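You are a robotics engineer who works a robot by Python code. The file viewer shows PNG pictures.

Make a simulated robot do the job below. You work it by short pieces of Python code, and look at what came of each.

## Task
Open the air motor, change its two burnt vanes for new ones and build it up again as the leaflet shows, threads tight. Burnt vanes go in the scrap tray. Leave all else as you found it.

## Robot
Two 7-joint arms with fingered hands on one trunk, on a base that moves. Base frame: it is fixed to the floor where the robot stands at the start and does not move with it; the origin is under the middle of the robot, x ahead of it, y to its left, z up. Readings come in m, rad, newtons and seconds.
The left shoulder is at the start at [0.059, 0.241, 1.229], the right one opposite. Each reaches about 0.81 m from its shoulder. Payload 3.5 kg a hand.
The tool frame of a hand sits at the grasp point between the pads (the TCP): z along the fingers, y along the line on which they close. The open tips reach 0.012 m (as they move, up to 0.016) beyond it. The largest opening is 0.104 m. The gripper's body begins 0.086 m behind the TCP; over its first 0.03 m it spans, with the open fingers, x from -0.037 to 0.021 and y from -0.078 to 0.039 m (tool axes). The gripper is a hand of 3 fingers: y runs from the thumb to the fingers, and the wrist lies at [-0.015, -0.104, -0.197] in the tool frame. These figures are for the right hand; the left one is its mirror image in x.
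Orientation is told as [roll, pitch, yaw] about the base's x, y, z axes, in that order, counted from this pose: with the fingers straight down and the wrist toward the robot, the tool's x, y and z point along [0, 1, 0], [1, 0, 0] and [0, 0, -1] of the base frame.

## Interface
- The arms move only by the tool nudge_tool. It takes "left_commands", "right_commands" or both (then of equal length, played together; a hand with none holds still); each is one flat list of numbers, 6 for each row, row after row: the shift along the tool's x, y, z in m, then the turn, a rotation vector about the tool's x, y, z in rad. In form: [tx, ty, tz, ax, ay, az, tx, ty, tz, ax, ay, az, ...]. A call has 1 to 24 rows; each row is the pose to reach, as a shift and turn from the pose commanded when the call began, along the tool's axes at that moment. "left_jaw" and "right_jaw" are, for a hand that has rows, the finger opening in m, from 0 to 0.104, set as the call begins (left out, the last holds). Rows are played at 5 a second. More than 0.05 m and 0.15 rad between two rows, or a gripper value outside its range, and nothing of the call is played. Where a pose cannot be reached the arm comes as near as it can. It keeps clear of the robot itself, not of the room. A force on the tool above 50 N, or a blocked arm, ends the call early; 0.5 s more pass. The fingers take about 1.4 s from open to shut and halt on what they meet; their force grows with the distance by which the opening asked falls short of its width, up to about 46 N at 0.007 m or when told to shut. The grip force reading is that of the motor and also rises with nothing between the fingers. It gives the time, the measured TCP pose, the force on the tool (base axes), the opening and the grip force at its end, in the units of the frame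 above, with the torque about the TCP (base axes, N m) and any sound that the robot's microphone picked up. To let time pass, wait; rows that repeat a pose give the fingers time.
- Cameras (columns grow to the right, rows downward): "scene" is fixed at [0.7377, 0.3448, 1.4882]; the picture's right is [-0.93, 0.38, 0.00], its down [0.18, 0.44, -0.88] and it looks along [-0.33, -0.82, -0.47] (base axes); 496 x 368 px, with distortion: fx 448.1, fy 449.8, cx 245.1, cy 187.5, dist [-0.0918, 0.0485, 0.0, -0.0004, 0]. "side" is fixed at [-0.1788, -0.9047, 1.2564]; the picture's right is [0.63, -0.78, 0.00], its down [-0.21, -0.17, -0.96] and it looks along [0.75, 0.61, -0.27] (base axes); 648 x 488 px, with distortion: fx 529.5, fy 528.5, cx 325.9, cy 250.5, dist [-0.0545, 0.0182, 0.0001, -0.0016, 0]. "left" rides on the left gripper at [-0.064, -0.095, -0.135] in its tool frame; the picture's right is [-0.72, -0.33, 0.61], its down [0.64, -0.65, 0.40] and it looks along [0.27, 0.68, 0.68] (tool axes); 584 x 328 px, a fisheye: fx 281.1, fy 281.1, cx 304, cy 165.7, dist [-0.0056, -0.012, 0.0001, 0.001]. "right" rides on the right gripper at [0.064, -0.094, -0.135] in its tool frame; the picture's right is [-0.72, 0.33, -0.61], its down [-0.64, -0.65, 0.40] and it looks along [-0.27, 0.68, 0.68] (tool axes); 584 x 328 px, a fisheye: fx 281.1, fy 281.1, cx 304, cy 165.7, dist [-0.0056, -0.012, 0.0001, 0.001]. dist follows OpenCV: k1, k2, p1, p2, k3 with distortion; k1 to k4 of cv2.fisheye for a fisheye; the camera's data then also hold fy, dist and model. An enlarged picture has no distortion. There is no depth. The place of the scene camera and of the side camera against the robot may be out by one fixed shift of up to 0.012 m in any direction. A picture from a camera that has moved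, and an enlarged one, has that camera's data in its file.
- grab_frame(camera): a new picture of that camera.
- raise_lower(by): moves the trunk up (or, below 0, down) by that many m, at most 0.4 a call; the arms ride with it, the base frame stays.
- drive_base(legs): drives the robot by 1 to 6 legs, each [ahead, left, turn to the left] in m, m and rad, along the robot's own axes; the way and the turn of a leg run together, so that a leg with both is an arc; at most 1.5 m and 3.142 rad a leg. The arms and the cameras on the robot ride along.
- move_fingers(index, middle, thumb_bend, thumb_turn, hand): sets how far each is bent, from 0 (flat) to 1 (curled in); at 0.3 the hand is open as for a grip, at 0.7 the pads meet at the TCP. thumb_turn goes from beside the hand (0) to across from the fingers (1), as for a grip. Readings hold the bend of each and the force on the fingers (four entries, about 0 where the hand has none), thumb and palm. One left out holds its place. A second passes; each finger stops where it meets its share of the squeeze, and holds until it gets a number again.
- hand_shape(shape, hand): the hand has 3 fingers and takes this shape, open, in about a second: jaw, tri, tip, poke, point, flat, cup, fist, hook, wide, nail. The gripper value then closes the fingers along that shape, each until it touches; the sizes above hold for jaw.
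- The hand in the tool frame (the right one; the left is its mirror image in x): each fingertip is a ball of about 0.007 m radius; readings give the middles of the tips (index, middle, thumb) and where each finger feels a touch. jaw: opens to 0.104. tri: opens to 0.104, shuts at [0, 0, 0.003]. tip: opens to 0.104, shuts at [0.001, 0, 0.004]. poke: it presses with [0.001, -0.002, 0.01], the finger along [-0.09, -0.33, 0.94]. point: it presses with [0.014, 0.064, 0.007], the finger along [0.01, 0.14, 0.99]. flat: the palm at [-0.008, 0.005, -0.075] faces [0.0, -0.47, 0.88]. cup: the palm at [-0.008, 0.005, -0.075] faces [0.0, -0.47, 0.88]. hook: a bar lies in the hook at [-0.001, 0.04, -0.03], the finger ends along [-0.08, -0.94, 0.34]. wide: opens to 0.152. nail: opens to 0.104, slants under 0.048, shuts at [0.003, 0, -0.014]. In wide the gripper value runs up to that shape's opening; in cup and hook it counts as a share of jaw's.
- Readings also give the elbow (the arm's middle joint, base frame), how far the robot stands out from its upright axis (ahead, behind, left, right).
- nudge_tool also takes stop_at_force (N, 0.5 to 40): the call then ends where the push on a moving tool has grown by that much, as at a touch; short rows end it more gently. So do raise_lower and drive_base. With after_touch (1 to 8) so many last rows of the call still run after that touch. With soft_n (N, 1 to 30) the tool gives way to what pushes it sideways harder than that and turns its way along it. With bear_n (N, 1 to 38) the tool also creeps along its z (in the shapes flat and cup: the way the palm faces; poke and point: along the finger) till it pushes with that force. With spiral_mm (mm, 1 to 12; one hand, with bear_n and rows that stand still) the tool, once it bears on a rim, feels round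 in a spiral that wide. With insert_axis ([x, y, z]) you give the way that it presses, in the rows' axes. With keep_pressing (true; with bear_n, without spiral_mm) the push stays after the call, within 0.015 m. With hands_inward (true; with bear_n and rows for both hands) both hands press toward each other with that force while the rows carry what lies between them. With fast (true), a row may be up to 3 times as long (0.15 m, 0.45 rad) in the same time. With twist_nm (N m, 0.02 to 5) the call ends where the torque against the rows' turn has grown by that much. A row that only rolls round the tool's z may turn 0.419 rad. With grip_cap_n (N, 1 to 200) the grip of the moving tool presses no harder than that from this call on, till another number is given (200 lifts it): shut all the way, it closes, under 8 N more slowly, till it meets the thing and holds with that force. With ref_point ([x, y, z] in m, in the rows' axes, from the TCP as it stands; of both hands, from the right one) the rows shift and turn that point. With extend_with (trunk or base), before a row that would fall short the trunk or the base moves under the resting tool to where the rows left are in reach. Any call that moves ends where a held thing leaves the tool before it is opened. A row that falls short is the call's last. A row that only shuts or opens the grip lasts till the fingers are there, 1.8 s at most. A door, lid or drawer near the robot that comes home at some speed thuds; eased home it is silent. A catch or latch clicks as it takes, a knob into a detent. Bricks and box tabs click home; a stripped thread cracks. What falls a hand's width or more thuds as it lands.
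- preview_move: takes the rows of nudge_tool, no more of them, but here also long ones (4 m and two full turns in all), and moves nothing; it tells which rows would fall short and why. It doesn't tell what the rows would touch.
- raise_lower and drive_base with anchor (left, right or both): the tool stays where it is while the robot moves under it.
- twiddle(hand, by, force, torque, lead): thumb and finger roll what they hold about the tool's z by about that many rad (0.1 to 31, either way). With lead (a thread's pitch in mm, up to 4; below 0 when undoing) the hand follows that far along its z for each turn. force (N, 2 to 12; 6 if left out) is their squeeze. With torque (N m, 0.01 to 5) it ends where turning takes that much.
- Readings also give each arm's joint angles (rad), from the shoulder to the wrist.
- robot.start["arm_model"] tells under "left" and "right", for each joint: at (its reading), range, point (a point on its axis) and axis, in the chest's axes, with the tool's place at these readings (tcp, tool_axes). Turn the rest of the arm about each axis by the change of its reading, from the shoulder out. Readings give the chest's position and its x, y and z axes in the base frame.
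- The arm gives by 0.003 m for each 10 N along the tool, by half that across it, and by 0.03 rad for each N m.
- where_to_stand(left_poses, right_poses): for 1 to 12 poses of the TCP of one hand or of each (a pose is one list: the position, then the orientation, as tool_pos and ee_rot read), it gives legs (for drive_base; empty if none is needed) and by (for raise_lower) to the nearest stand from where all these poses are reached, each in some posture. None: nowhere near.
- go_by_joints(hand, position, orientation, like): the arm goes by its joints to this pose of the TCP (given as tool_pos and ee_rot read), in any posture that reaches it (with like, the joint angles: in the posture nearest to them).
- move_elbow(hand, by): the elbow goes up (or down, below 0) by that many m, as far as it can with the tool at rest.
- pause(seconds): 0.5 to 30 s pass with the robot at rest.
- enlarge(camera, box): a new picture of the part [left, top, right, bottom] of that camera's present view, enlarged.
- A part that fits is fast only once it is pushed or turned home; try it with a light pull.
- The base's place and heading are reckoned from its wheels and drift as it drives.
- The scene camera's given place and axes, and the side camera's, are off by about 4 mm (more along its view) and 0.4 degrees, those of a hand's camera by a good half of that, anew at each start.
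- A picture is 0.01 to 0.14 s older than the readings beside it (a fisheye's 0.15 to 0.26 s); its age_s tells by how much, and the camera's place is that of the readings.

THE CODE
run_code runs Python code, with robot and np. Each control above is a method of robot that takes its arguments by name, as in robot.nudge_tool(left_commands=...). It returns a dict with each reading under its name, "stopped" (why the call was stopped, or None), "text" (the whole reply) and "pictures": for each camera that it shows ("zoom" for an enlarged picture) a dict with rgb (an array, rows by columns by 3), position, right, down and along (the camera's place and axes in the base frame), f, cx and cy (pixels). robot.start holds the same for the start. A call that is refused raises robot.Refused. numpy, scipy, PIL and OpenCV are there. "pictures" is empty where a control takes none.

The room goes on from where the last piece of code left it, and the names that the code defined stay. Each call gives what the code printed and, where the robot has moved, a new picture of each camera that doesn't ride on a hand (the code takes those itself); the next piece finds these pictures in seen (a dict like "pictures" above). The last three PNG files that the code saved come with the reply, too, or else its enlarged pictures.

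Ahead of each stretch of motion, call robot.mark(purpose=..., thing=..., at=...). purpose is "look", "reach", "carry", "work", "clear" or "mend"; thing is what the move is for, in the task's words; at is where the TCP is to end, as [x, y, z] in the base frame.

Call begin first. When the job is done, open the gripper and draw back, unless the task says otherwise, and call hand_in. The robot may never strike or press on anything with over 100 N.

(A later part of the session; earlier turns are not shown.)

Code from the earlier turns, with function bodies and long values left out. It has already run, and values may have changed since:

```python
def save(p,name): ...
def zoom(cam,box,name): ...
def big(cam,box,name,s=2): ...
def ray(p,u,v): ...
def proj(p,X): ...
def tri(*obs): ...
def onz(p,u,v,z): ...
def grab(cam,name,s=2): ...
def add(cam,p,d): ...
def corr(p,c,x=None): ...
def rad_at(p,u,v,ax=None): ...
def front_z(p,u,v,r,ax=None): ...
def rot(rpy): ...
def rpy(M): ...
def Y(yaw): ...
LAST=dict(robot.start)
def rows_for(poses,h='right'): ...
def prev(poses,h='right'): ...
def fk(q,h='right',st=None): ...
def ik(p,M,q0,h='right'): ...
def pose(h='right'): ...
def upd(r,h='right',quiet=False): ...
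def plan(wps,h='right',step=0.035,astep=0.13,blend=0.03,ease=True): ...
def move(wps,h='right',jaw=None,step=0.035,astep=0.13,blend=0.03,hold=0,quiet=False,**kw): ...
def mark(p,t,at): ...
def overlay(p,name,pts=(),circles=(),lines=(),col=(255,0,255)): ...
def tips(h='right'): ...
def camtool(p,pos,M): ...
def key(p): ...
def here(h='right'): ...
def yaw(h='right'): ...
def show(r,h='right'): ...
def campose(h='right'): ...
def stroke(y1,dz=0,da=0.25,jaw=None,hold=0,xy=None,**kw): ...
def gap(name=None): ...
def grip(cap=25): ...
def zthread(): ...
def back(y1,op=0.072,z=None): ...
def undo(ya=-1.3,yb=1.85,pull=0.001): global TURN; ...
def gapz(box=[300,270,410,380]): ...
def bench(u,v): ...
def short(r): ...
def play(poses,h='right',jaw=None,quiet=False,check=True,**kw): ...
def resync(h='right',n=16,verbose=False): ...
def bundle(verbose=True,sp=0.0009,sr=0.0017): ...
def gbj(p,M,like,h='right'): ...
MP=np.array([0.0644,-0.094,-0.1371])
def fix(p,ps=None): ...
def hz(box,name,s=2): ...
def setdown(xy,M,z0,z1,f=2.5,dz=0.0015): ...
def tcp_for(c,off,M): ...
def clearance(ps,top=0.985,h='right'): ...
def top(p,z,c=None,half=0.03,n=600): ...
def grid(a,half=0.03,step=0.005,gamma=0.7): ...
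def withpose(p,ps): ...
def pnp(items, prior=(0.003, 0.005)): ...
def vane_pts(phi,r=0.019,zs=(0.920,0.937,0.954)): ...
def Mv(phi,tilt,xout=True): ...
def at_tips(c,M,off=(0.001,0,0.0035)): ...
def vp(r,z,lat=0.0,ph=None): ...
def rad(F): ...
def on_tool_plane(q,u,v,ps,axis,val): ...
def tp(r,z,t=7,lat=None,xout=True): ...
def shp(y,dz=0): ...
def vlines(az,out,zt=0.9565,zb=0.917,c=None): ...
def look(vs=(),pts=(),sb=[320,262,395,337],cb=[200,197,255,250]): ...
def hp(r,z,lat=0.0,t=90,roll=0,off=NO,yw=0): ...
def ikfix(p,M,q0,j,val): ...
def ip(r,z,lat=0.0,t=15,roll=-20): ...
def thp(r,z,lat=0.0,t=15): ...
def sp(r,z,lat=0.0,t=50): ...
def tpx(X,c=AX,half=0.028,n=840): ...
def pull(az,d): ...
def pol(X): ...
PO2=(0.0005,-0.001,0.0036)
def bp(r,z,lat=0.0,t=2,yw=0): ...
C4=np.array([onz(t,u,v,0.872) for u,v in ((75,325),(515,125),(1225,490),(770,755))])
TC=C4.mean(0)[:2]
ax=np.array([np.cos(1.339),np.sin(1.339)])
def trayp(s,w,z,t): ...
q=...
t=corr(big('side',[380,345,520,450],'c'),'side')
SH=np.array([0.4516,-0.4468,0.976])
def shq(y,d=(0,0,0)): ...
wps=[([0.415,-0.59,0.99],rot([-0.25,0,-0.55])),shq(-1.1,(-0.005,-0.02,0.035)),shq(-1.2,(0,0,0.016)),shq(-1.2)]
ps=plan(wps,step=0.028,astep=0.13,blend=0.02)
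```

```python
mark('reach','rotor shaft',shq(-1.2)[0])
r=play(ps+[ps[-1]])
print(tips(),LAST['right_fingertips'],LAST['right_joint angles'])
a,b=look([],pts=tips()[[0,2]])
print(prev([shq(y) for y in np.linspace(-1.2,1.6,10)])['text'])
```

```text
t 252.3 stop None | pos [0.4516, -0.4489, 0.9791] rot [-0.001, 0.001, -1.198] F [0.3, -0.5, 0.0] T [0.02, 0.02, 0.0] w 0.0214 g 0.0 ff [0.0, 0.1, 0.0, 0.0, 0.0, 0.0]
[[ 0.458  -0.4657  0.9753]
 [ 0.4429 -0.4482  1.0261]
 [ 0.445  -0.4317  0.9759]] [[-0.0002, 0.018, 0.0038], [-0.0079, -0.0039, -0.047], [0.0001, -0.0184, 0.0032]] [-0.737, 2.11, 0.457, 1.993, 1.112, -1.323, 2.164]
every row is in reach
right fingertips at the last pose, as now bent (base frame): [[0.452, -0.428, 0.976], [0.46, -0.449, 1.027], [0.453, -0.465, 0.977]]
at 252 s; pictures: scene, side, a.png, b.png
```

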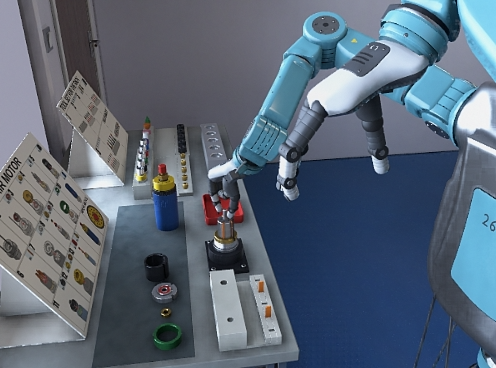

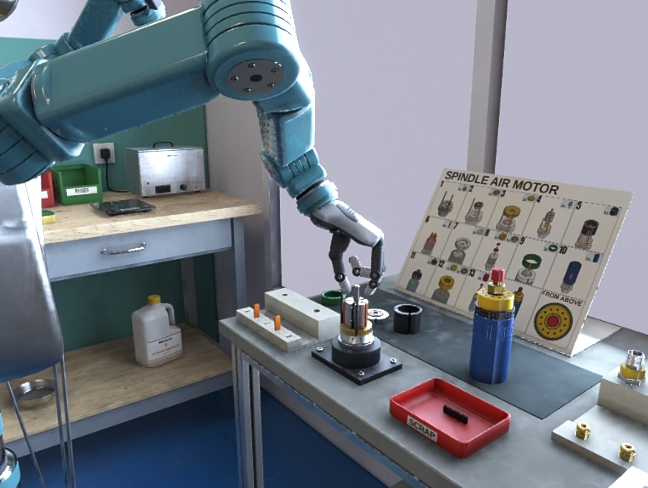

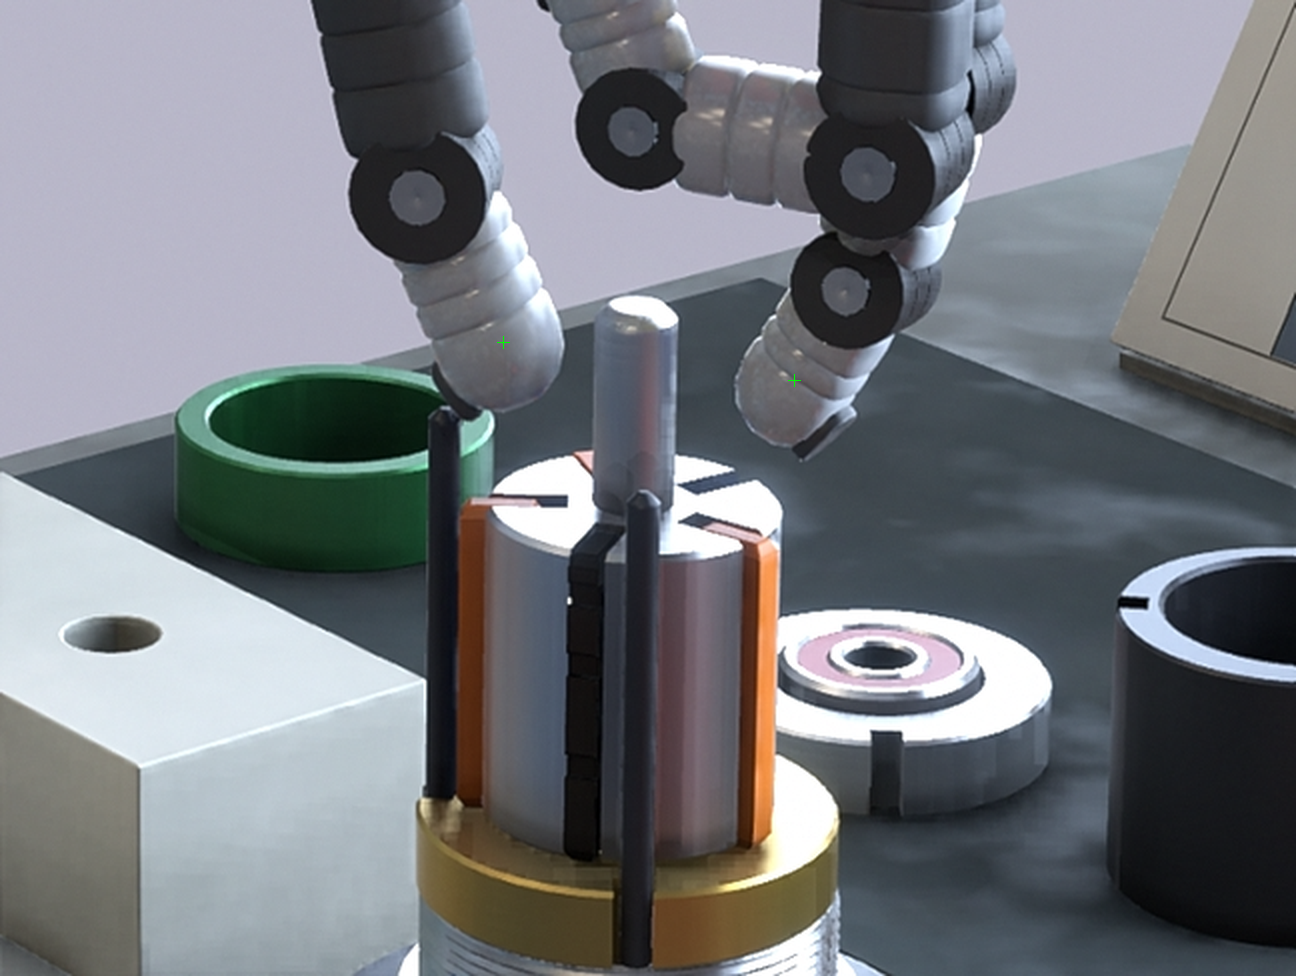

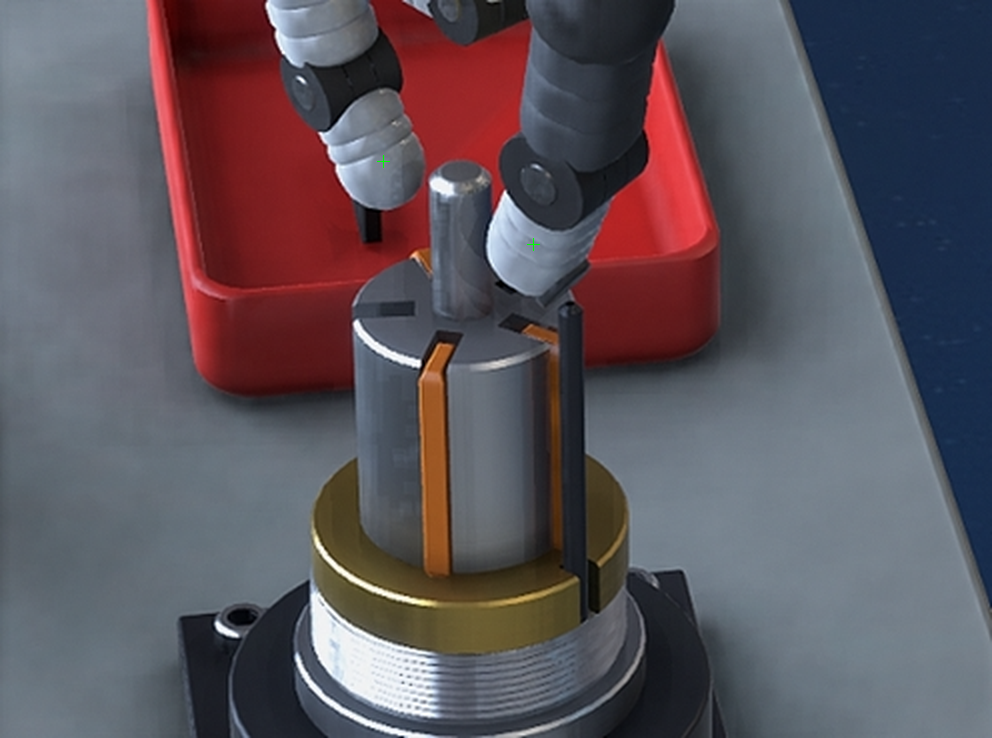

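```python
SH=SH+np.array([0.0,0.0012,0])
r=play([shq(-1.2),shq(-1.2),shq(-1.2),shq(-1.2)],jaw=0.0,grip_cap_n=13)
print(LAST['right_fingertips'])
mark('work','rotor shaft: turn burnt vane 1 to the open side',shq(1.6,pull(335,0.006))[0])
ys=[-1.15,-1.03,-0.85,-0.65,-0.45,-0.25,-0.05,0.15,0.35,0.55,0.68]
ds=[0.001,0.002,0.003,0.003,0.003,0.003,0.003,0.003,0.003,0.003,0.003]
r=play([shq(y,pull(345,d)) for y,d in zip(ys,ds)],twist_nm=0.15)
print(LAST['right_fingertips'],LAST['right_joint angles'])
a,b=look([],pts=tips()[[0,2]])
```

```text
t 253.7 stop None | pos [0.4518, -0.4486, 0.9789] rot [-0.001, 0.001, -1.198] F [-0.02, -0.44, 0.16] T [-0.05, -0.01, 0.0] w 0.0059 g 13.6 ff [12.2, 0.0, 0.1, 0.0, 11.5, 0.0]
    {'right_touch': [[0.0008, 0.0026, 0.0046], None, [-0.0007, -0.0075, 0.0018]]}
[[0.001, 0.0069, 0.0032], [-0.008, -0.004, -0.0507], [0.0003, -0.012, 0.0021]]
t 256.8 stop None | pos [0.4549, -0.446, 0.98] rot [0.003, 0.002, 0.679] F [0.0, 0.1, -1.3] T [-0.02, -0.02, -0.03] w 0.005 g 13.0 ff [11.6, 0.0, 0.0, 0.1, 11.5, 0.0]
    {'right_touch': [[0.0013, 0.0016, 0.0042], None, [0.001, -0.0075, 0.003]]}
[[0.001, 0.0069, 0.0032], [-0.0087, -0.0034, -0.0578], [0.0001, -0.0123, 0.0026]] [-0.51, 1.751, 0.316, 1.663, 2.166, -0.731, -0.794]
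at 257 s; pictures: scene, side, a.png, b.png
```

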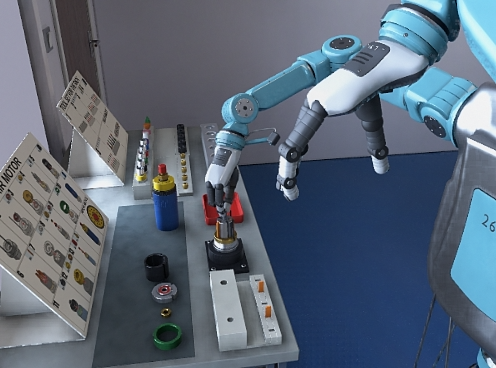

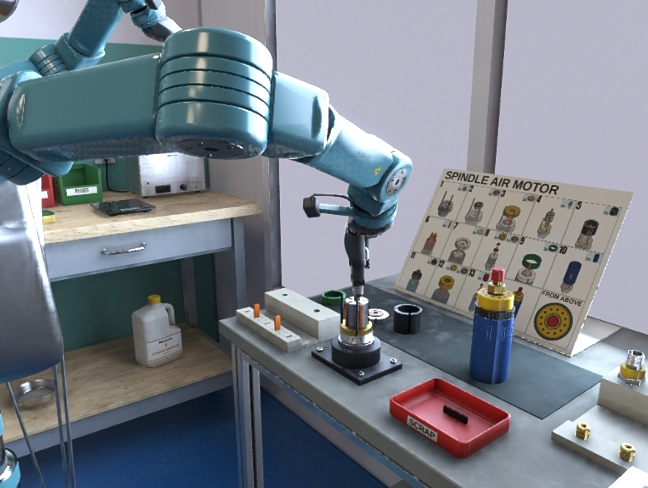

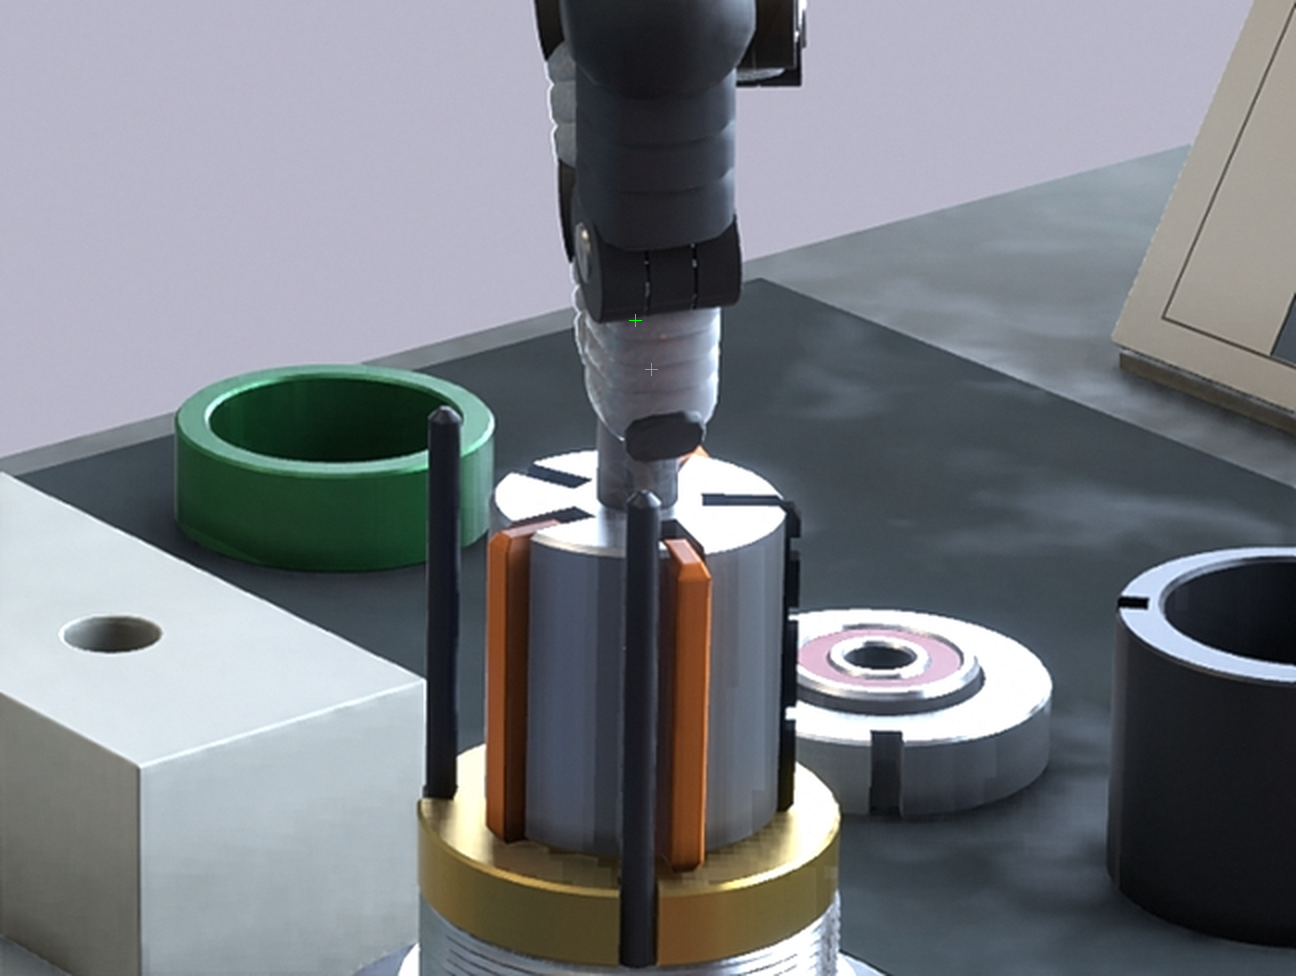

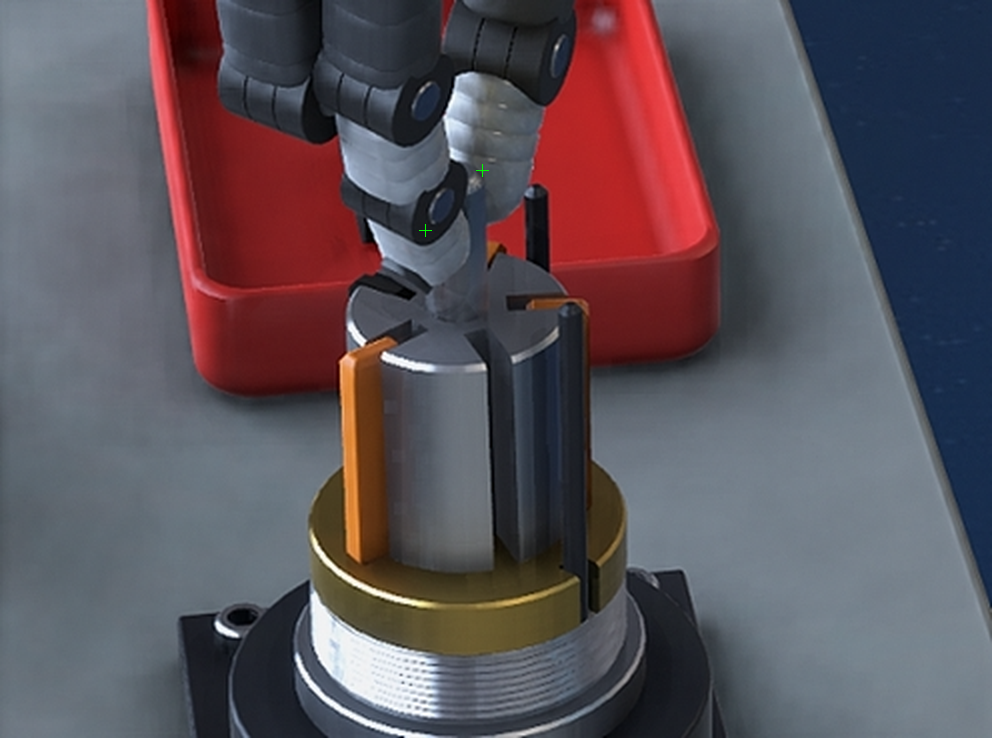

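```python
p0,M0=here(); CT=np.array([0.0011,-0.003,0.0036]); S0=p0+M0@CT
def shr(y,d): return (S0+np.array(d)-Y(y)@CT,Y(y))
r=play([shr(0.68,pull(310,0.002)),shr(0.70,pull(310,0.004)),shr(0.76,pull(312,0.0055)),shr(0.86,pull(315,0.0055)),shr(0.97,pull(320,0.0055)),shr(0.97,pull(320,0.0055)),shr(0.97,pull(320,0.0055))],stop_at_force=7)
a,b=look([],pts=tips()[[0,2]])
```

```text
t 259.5 stop None | pos [0.4601, -0.4498, 0.9831] rot [0.003, -0.003, 0.973] F [0.74, -0.23, 0.22] T [0.02, 0.01, -0.01] w 0.0 g 6.0 ff [0.1, 0.0, 0.0, 0.2, 0.0, 0.0]
at 259 s; pictures: scene, side, a.png, b.png
```

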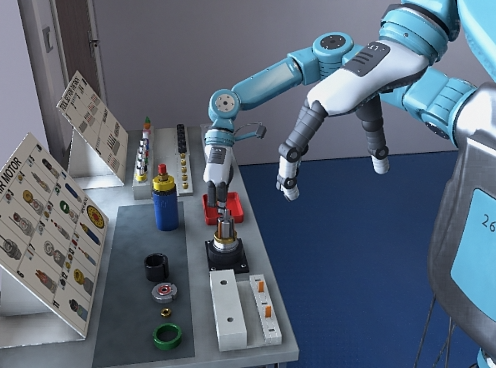

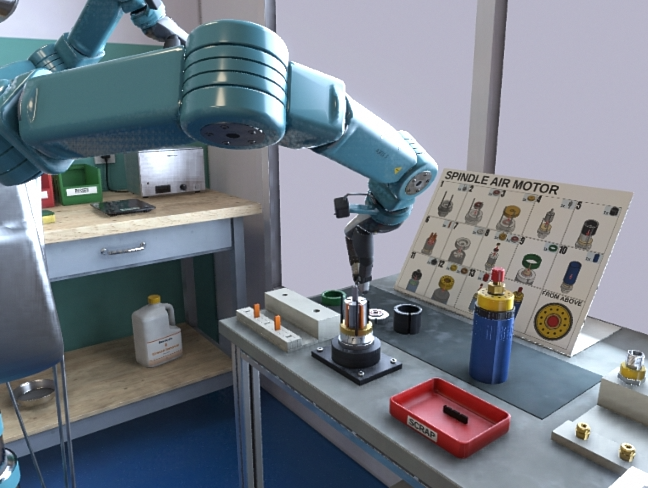

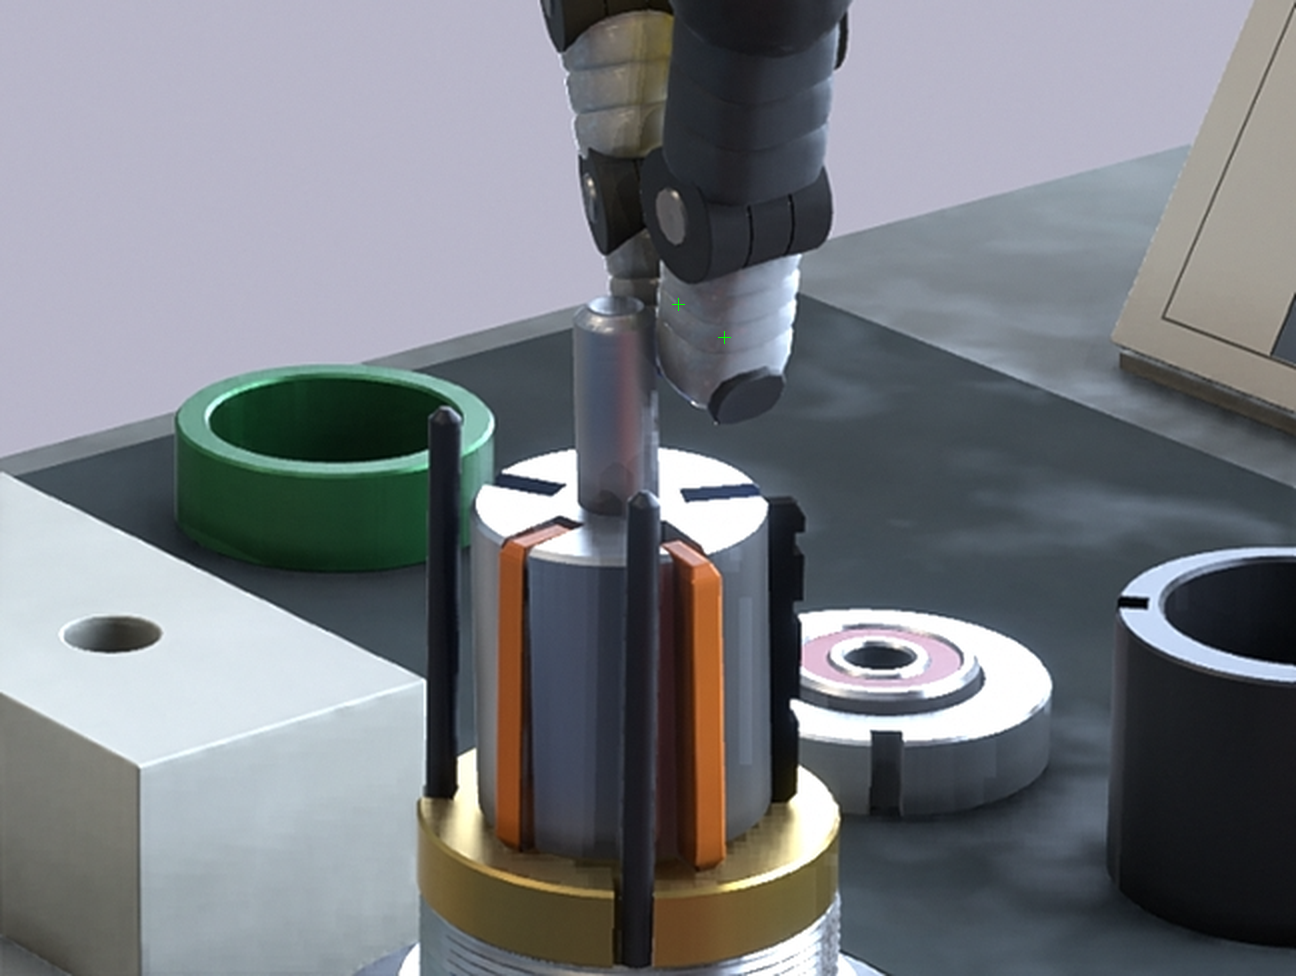

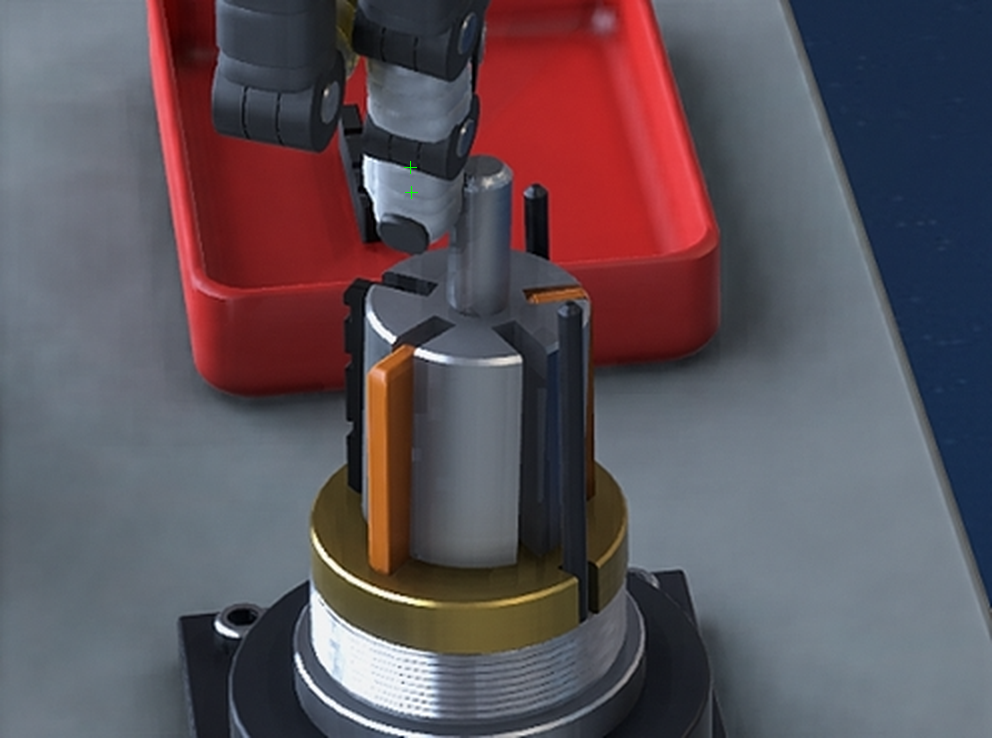

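```python
phi=np.radians(319); L0=-0.0005
mark('reach','burnt vane 1',bp(0.017,0.951)[0])
print(pol(here()[0]))
p0=here()[0]; l0=pol(p0)[1]
r=play([bp(0.011,0.9785,l0*0.8,0.5,5),bp(0.0135,0.9785,l0*0.6,1,3),bp(0.017,0.9785,l0*0.3,1.5,1),bp(0.024,0.978,0,2,-1),bp(0.030,0.975,L0,3,-3)],quiet=True)
r=play([bp(0.0315,0.970,L0,3,-4),bp(0.0315,0.963,L0,3,-4),bp(0.031,0.957,L0,3,-4),bp(0.0305,0.9525,L0,3,-4),bp(0.030,0.951,L0,3,-4),bp(0.030,0.951,L0,3,-4)],jaw=0.006,grip_cap_n=10)
print([pol(t) for t in tips()[[0,2]]], LAST['right_fingertips'],LAST['right_joint angles'])
a,b=look([(319,0.003)],pts=tips()[[0,2]])
c=corr(hz([200,170,340,290],'c'),'right')
```

```text
[0.0068 0.0038 0.9816]
   cmd (array([ 0.464 , -0.4545,  0.9831]), array([ 0.0131, -0.002 ,  0.9105]))
t 263.4 stop None | pos [0.4773, -0.4661, 0.9551] rot [0.057, 0.006, 0.787] F [0.1, 0.2, -0.5] T [0.02, -0.03, 0.02] w 0.0081 g 0.0 ff [0.0, 0.0, 0.0, 0.0, 0.0, 0.0]
[array([0.0313, 0.0123, 0.9514]), array([ 0.0309, -0.0087,  0.9524])] [[0.0007, 0.0099, 0.0037], [-0.0077, -0.0034, -0.0477], [-0.0003, -0.011, 0.0028]] [-0.906, 1.906, 0.529, 1.36, 2.578, -0.82, -1.218]
at 263 s; pictures: scene, side, a.png, b.png, c.png
```

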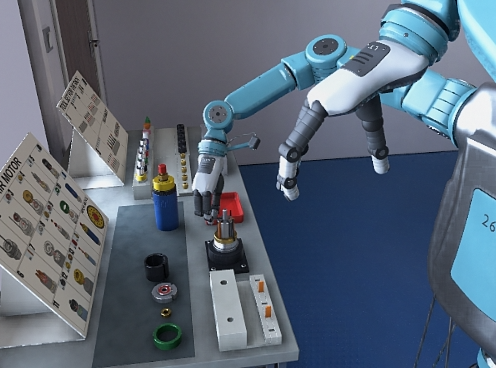

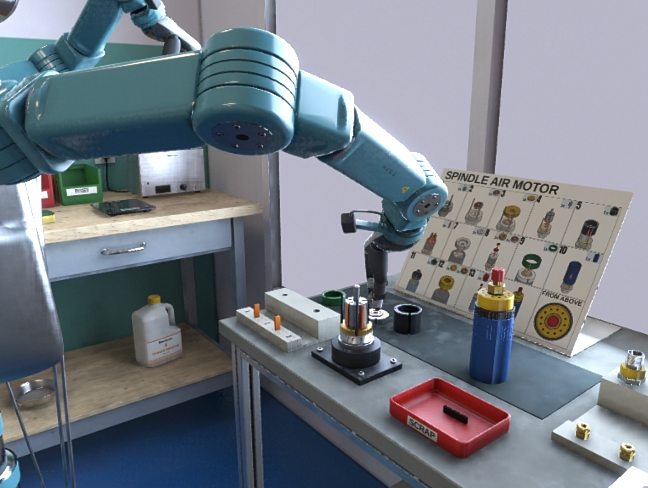

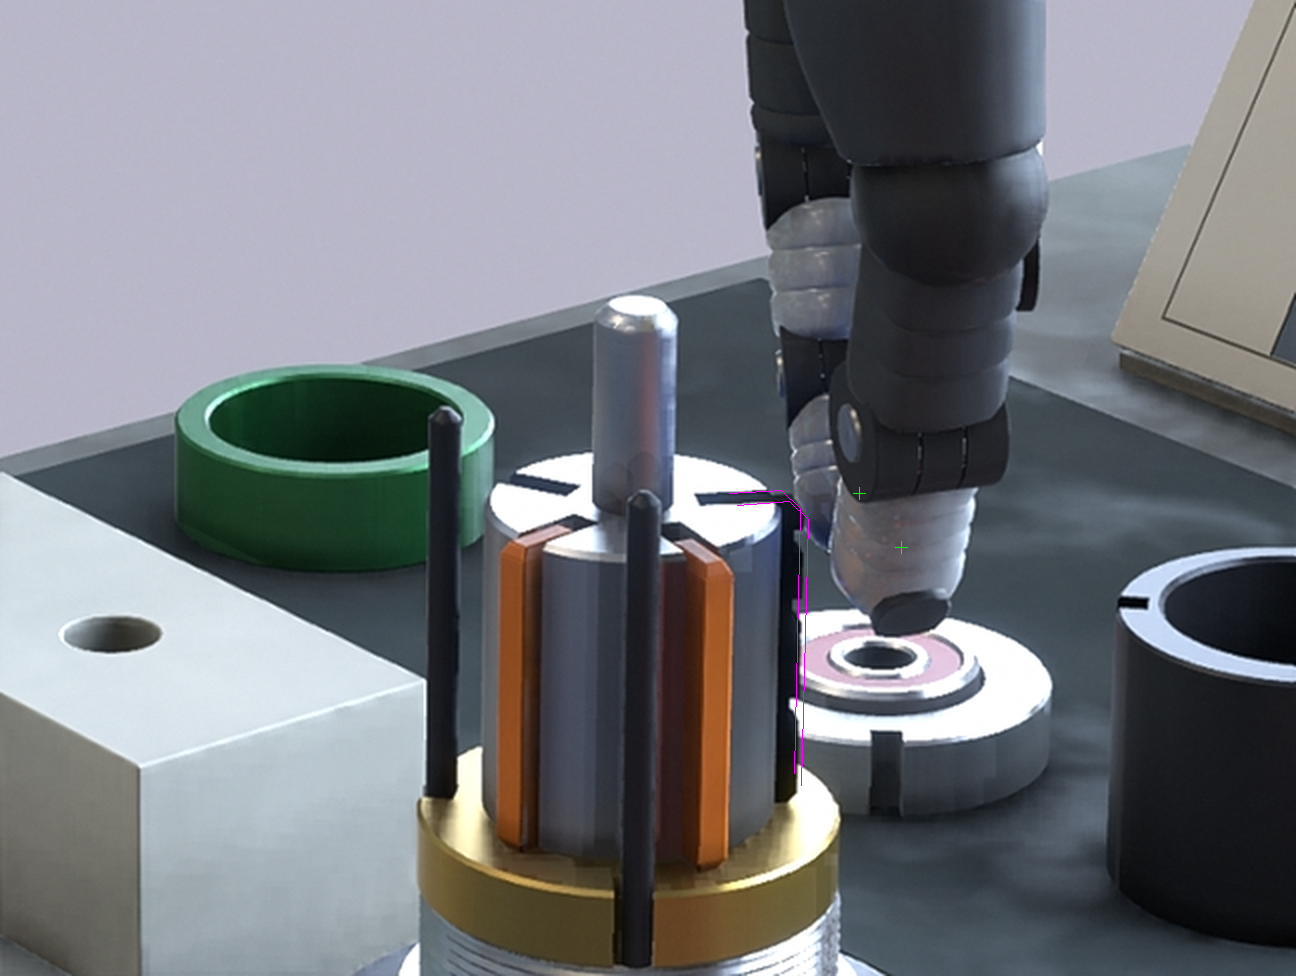

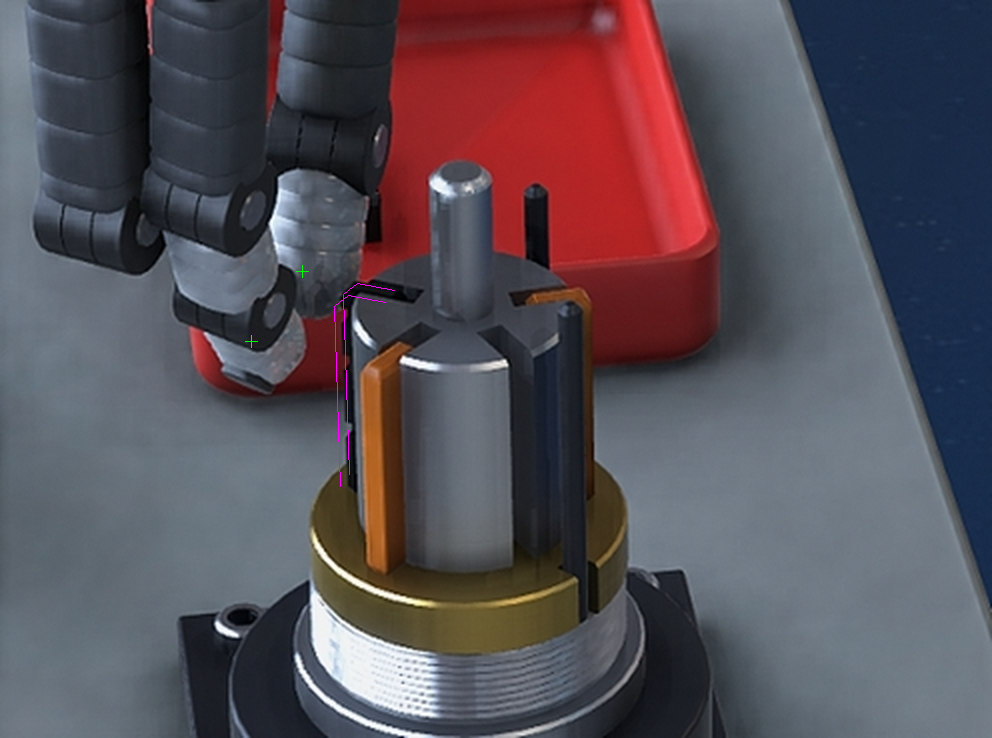

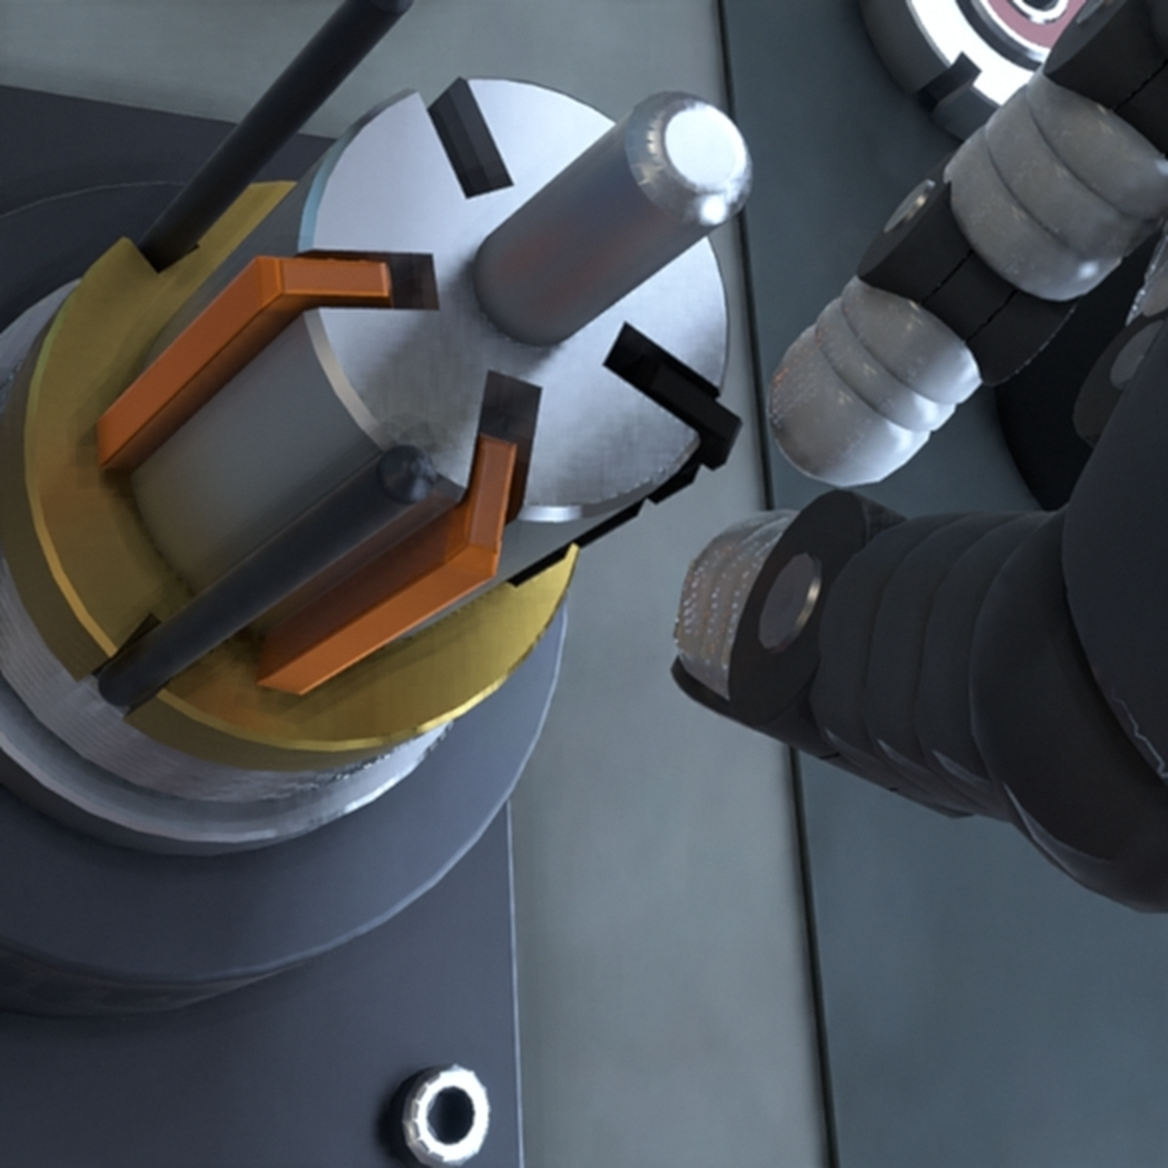

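```python
pp,MM=c['tool']; 
for nm,(u,v,z) in {'vane outer':(722,437,0.9545),'slot inner':(617,343,0.957),'pin218':(407,473,0.9665)}.items(): print(nm,pol(onz(c,u,v,z)))
print('pin true',pol([0.4334,-0.4615,0]),'tips cmd',pol(pp+MM@np.array([0.0003,-0.0005,0.0033])))
L0=-0.0018
r=play([bp(x,0.9505,L0,3,-4) for x in (0.0275,0.025,0.023,0.0215,0.0215)],stop_at_force=4.5,grip_cap_n=5)
print([pol(t) for t in tips()[[0,2]]], LAST['right_fingertips'],LAST['right_joint angles'])
a,b=look([(316,0.0025)],pts=tips()[[0,2]])
c=corr(hz([220,170,340,290],'c'),'right')
```

```text
vane outer [ 0.0201 -0.0001  0.9545]
slot inner [0.0081 0.0002 0.957 ]
pin218 [-0.0042 -0.023   0.9665]
pin true [-0.0047 -0.023   0.    ] tips cmd [ 0.0302 -0.      0.9513]
t 264.9 stop None | pos [0.4693, -0.4623, 0.9546] rot [0.057, 0.006, 0.787] F [0.8, -1.5, 0.2] T [0.01, -0.01, -0.01] w 0.0088 g 2.9 ff [1.2, 0.1, 0.1, 0.0, 1.3, 0.1]
    {'right_touch': [[0.0048, 0.0052, 0.0024], None, [0.0046, -0.0056, 0.0028]]}
[array([0.0226, 0.0097, 0.9516]), array([ 0.0218, -0.0086,  0.9525])] [[0.0009, 0.0097, 0.003], [-0.0085, -0.0048, -0.0512], [0.0005, -0.0086, 0.0022]] [-0.862, 1.874, 0.503, 1.412, 2.532, -0.805, -1.185]
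at 265 s; pictures: scene, side, a.png, b.png, c.png
```

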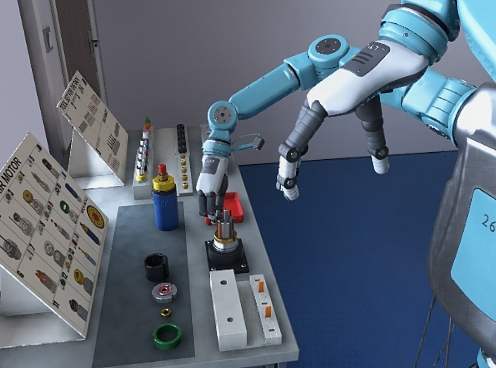

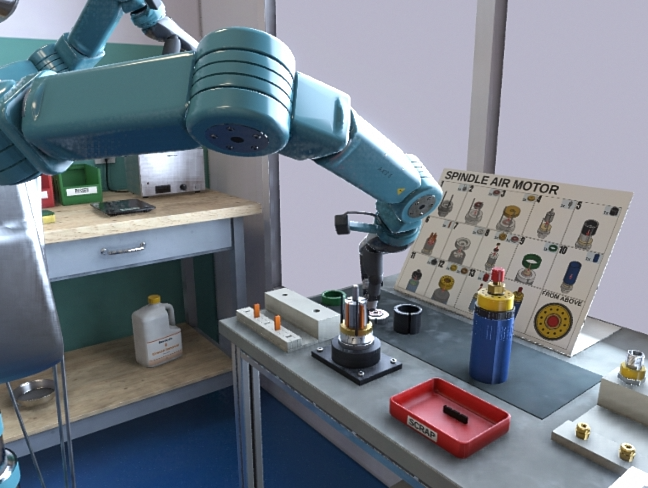

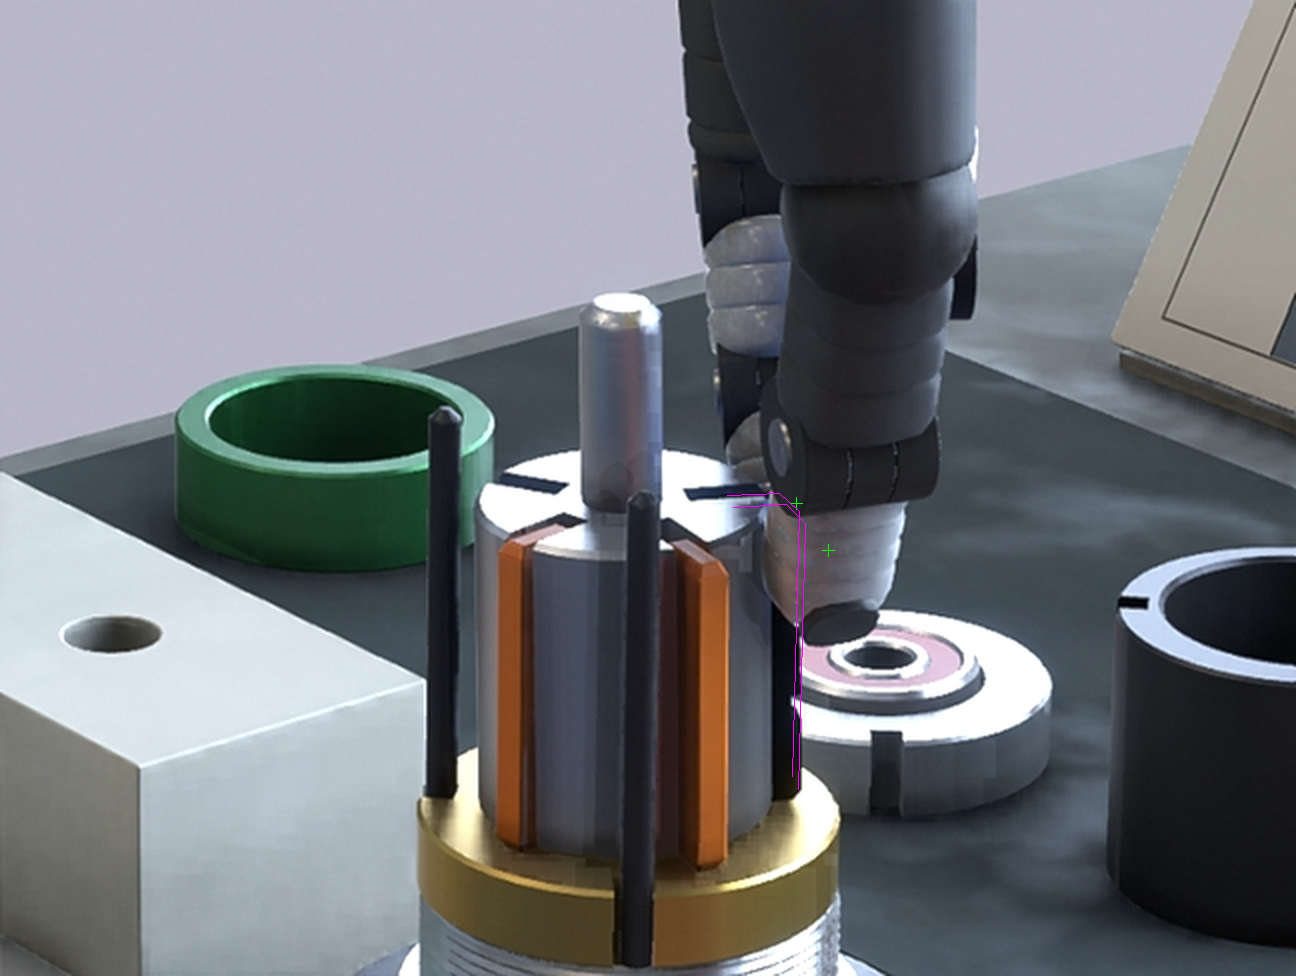

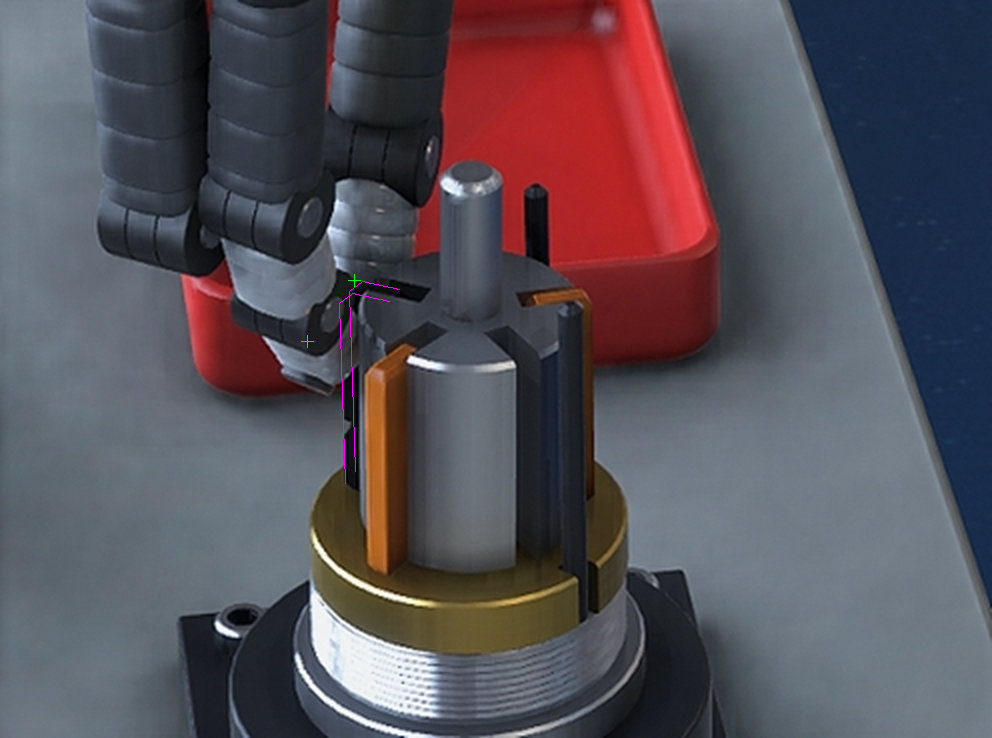

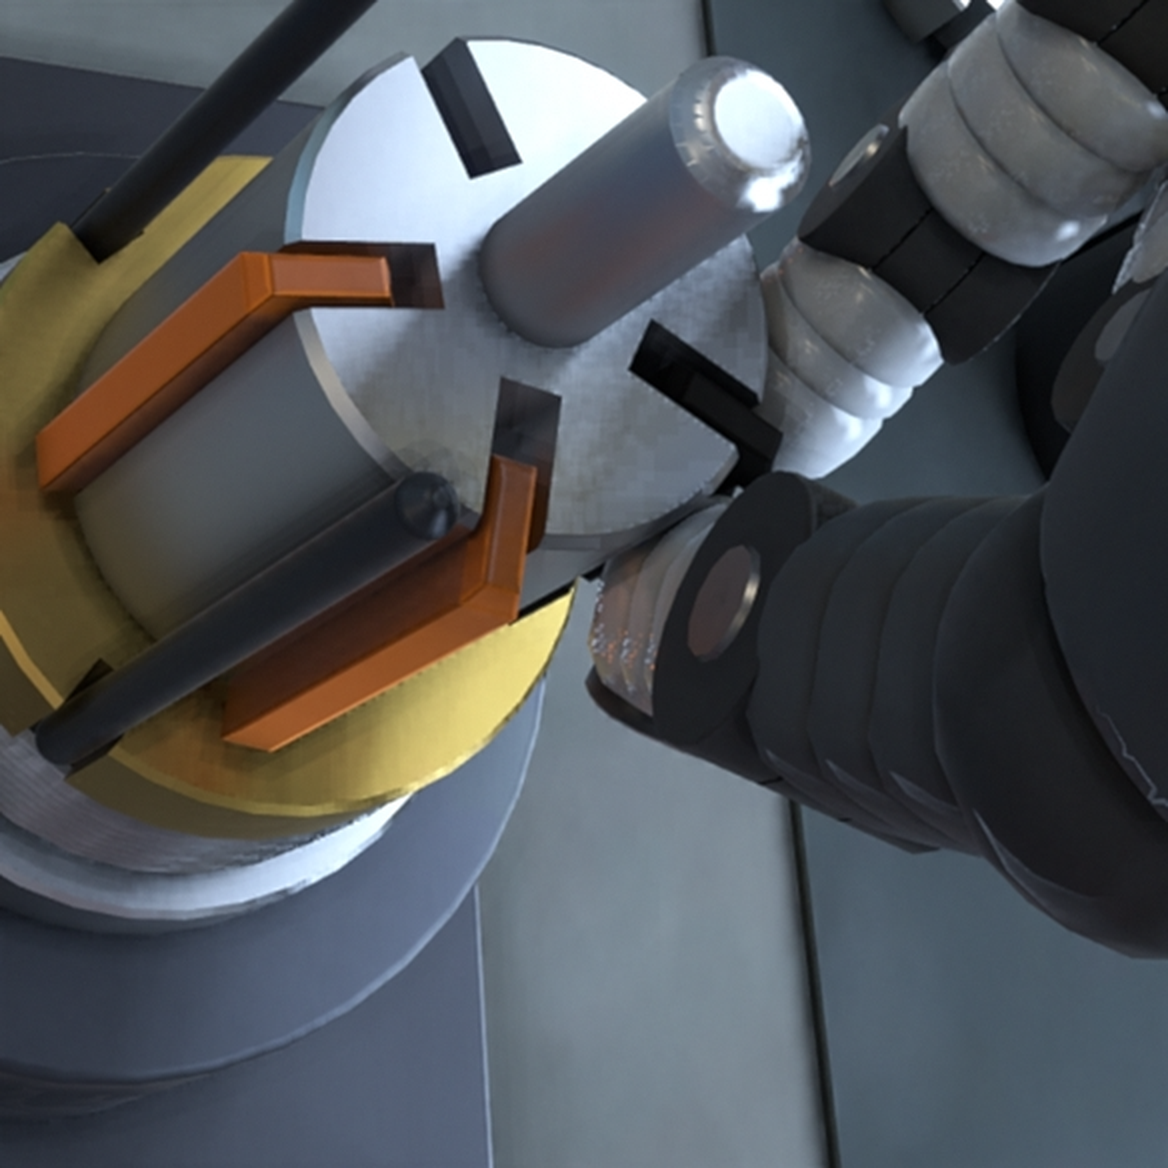

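```python
r=play([bp(x,0.9505,L0,3,-4) for x in (0.0205,0.019,0.0175,0.0163,0.0163,0.0163)],stop_at_force=4.5,grip_cap_n=1)
print([pol(t) for t in tips()[[0,2]]], LAST['right_fingertips'],LAST['right_joint angles'])
a,b=look([(316,0.0025)],pts=tips()[[0,2]])
c=corr(hz([220,170,340,290],'c'),'right')
```

```text
t 266.3 stop None | pos [0.4637, -0.4609, 0.9553] rot [0.056, 0.006, 0.785] F [3.08, -2.67, 0.17] T [-0.04, 0.02, -0.03] w 0.0078 g 0.5 ff [2.8, 0.0, 0.1, 0.1, 1.2, 0.0]
    {'right_touch': [[0.0043, 0.0079, 0.004], None, [0.0047, -0.007, 0.003]]}
[array([0.0177, 0.0069, 0.9514]), array([ 0.0173, -0.0127,  0.9535])] [[0.0006, 0.0096, 0.0039], [-0.0085, -0.0048, -0.0512], [-0.0003, -0.01, 0.0018]] [-0.831, 1.859, 0.487, 1.44, 2.503, -0.799, -1.162]
at 266 s; pictures: scene, side, a.png, b.png, c.png
```

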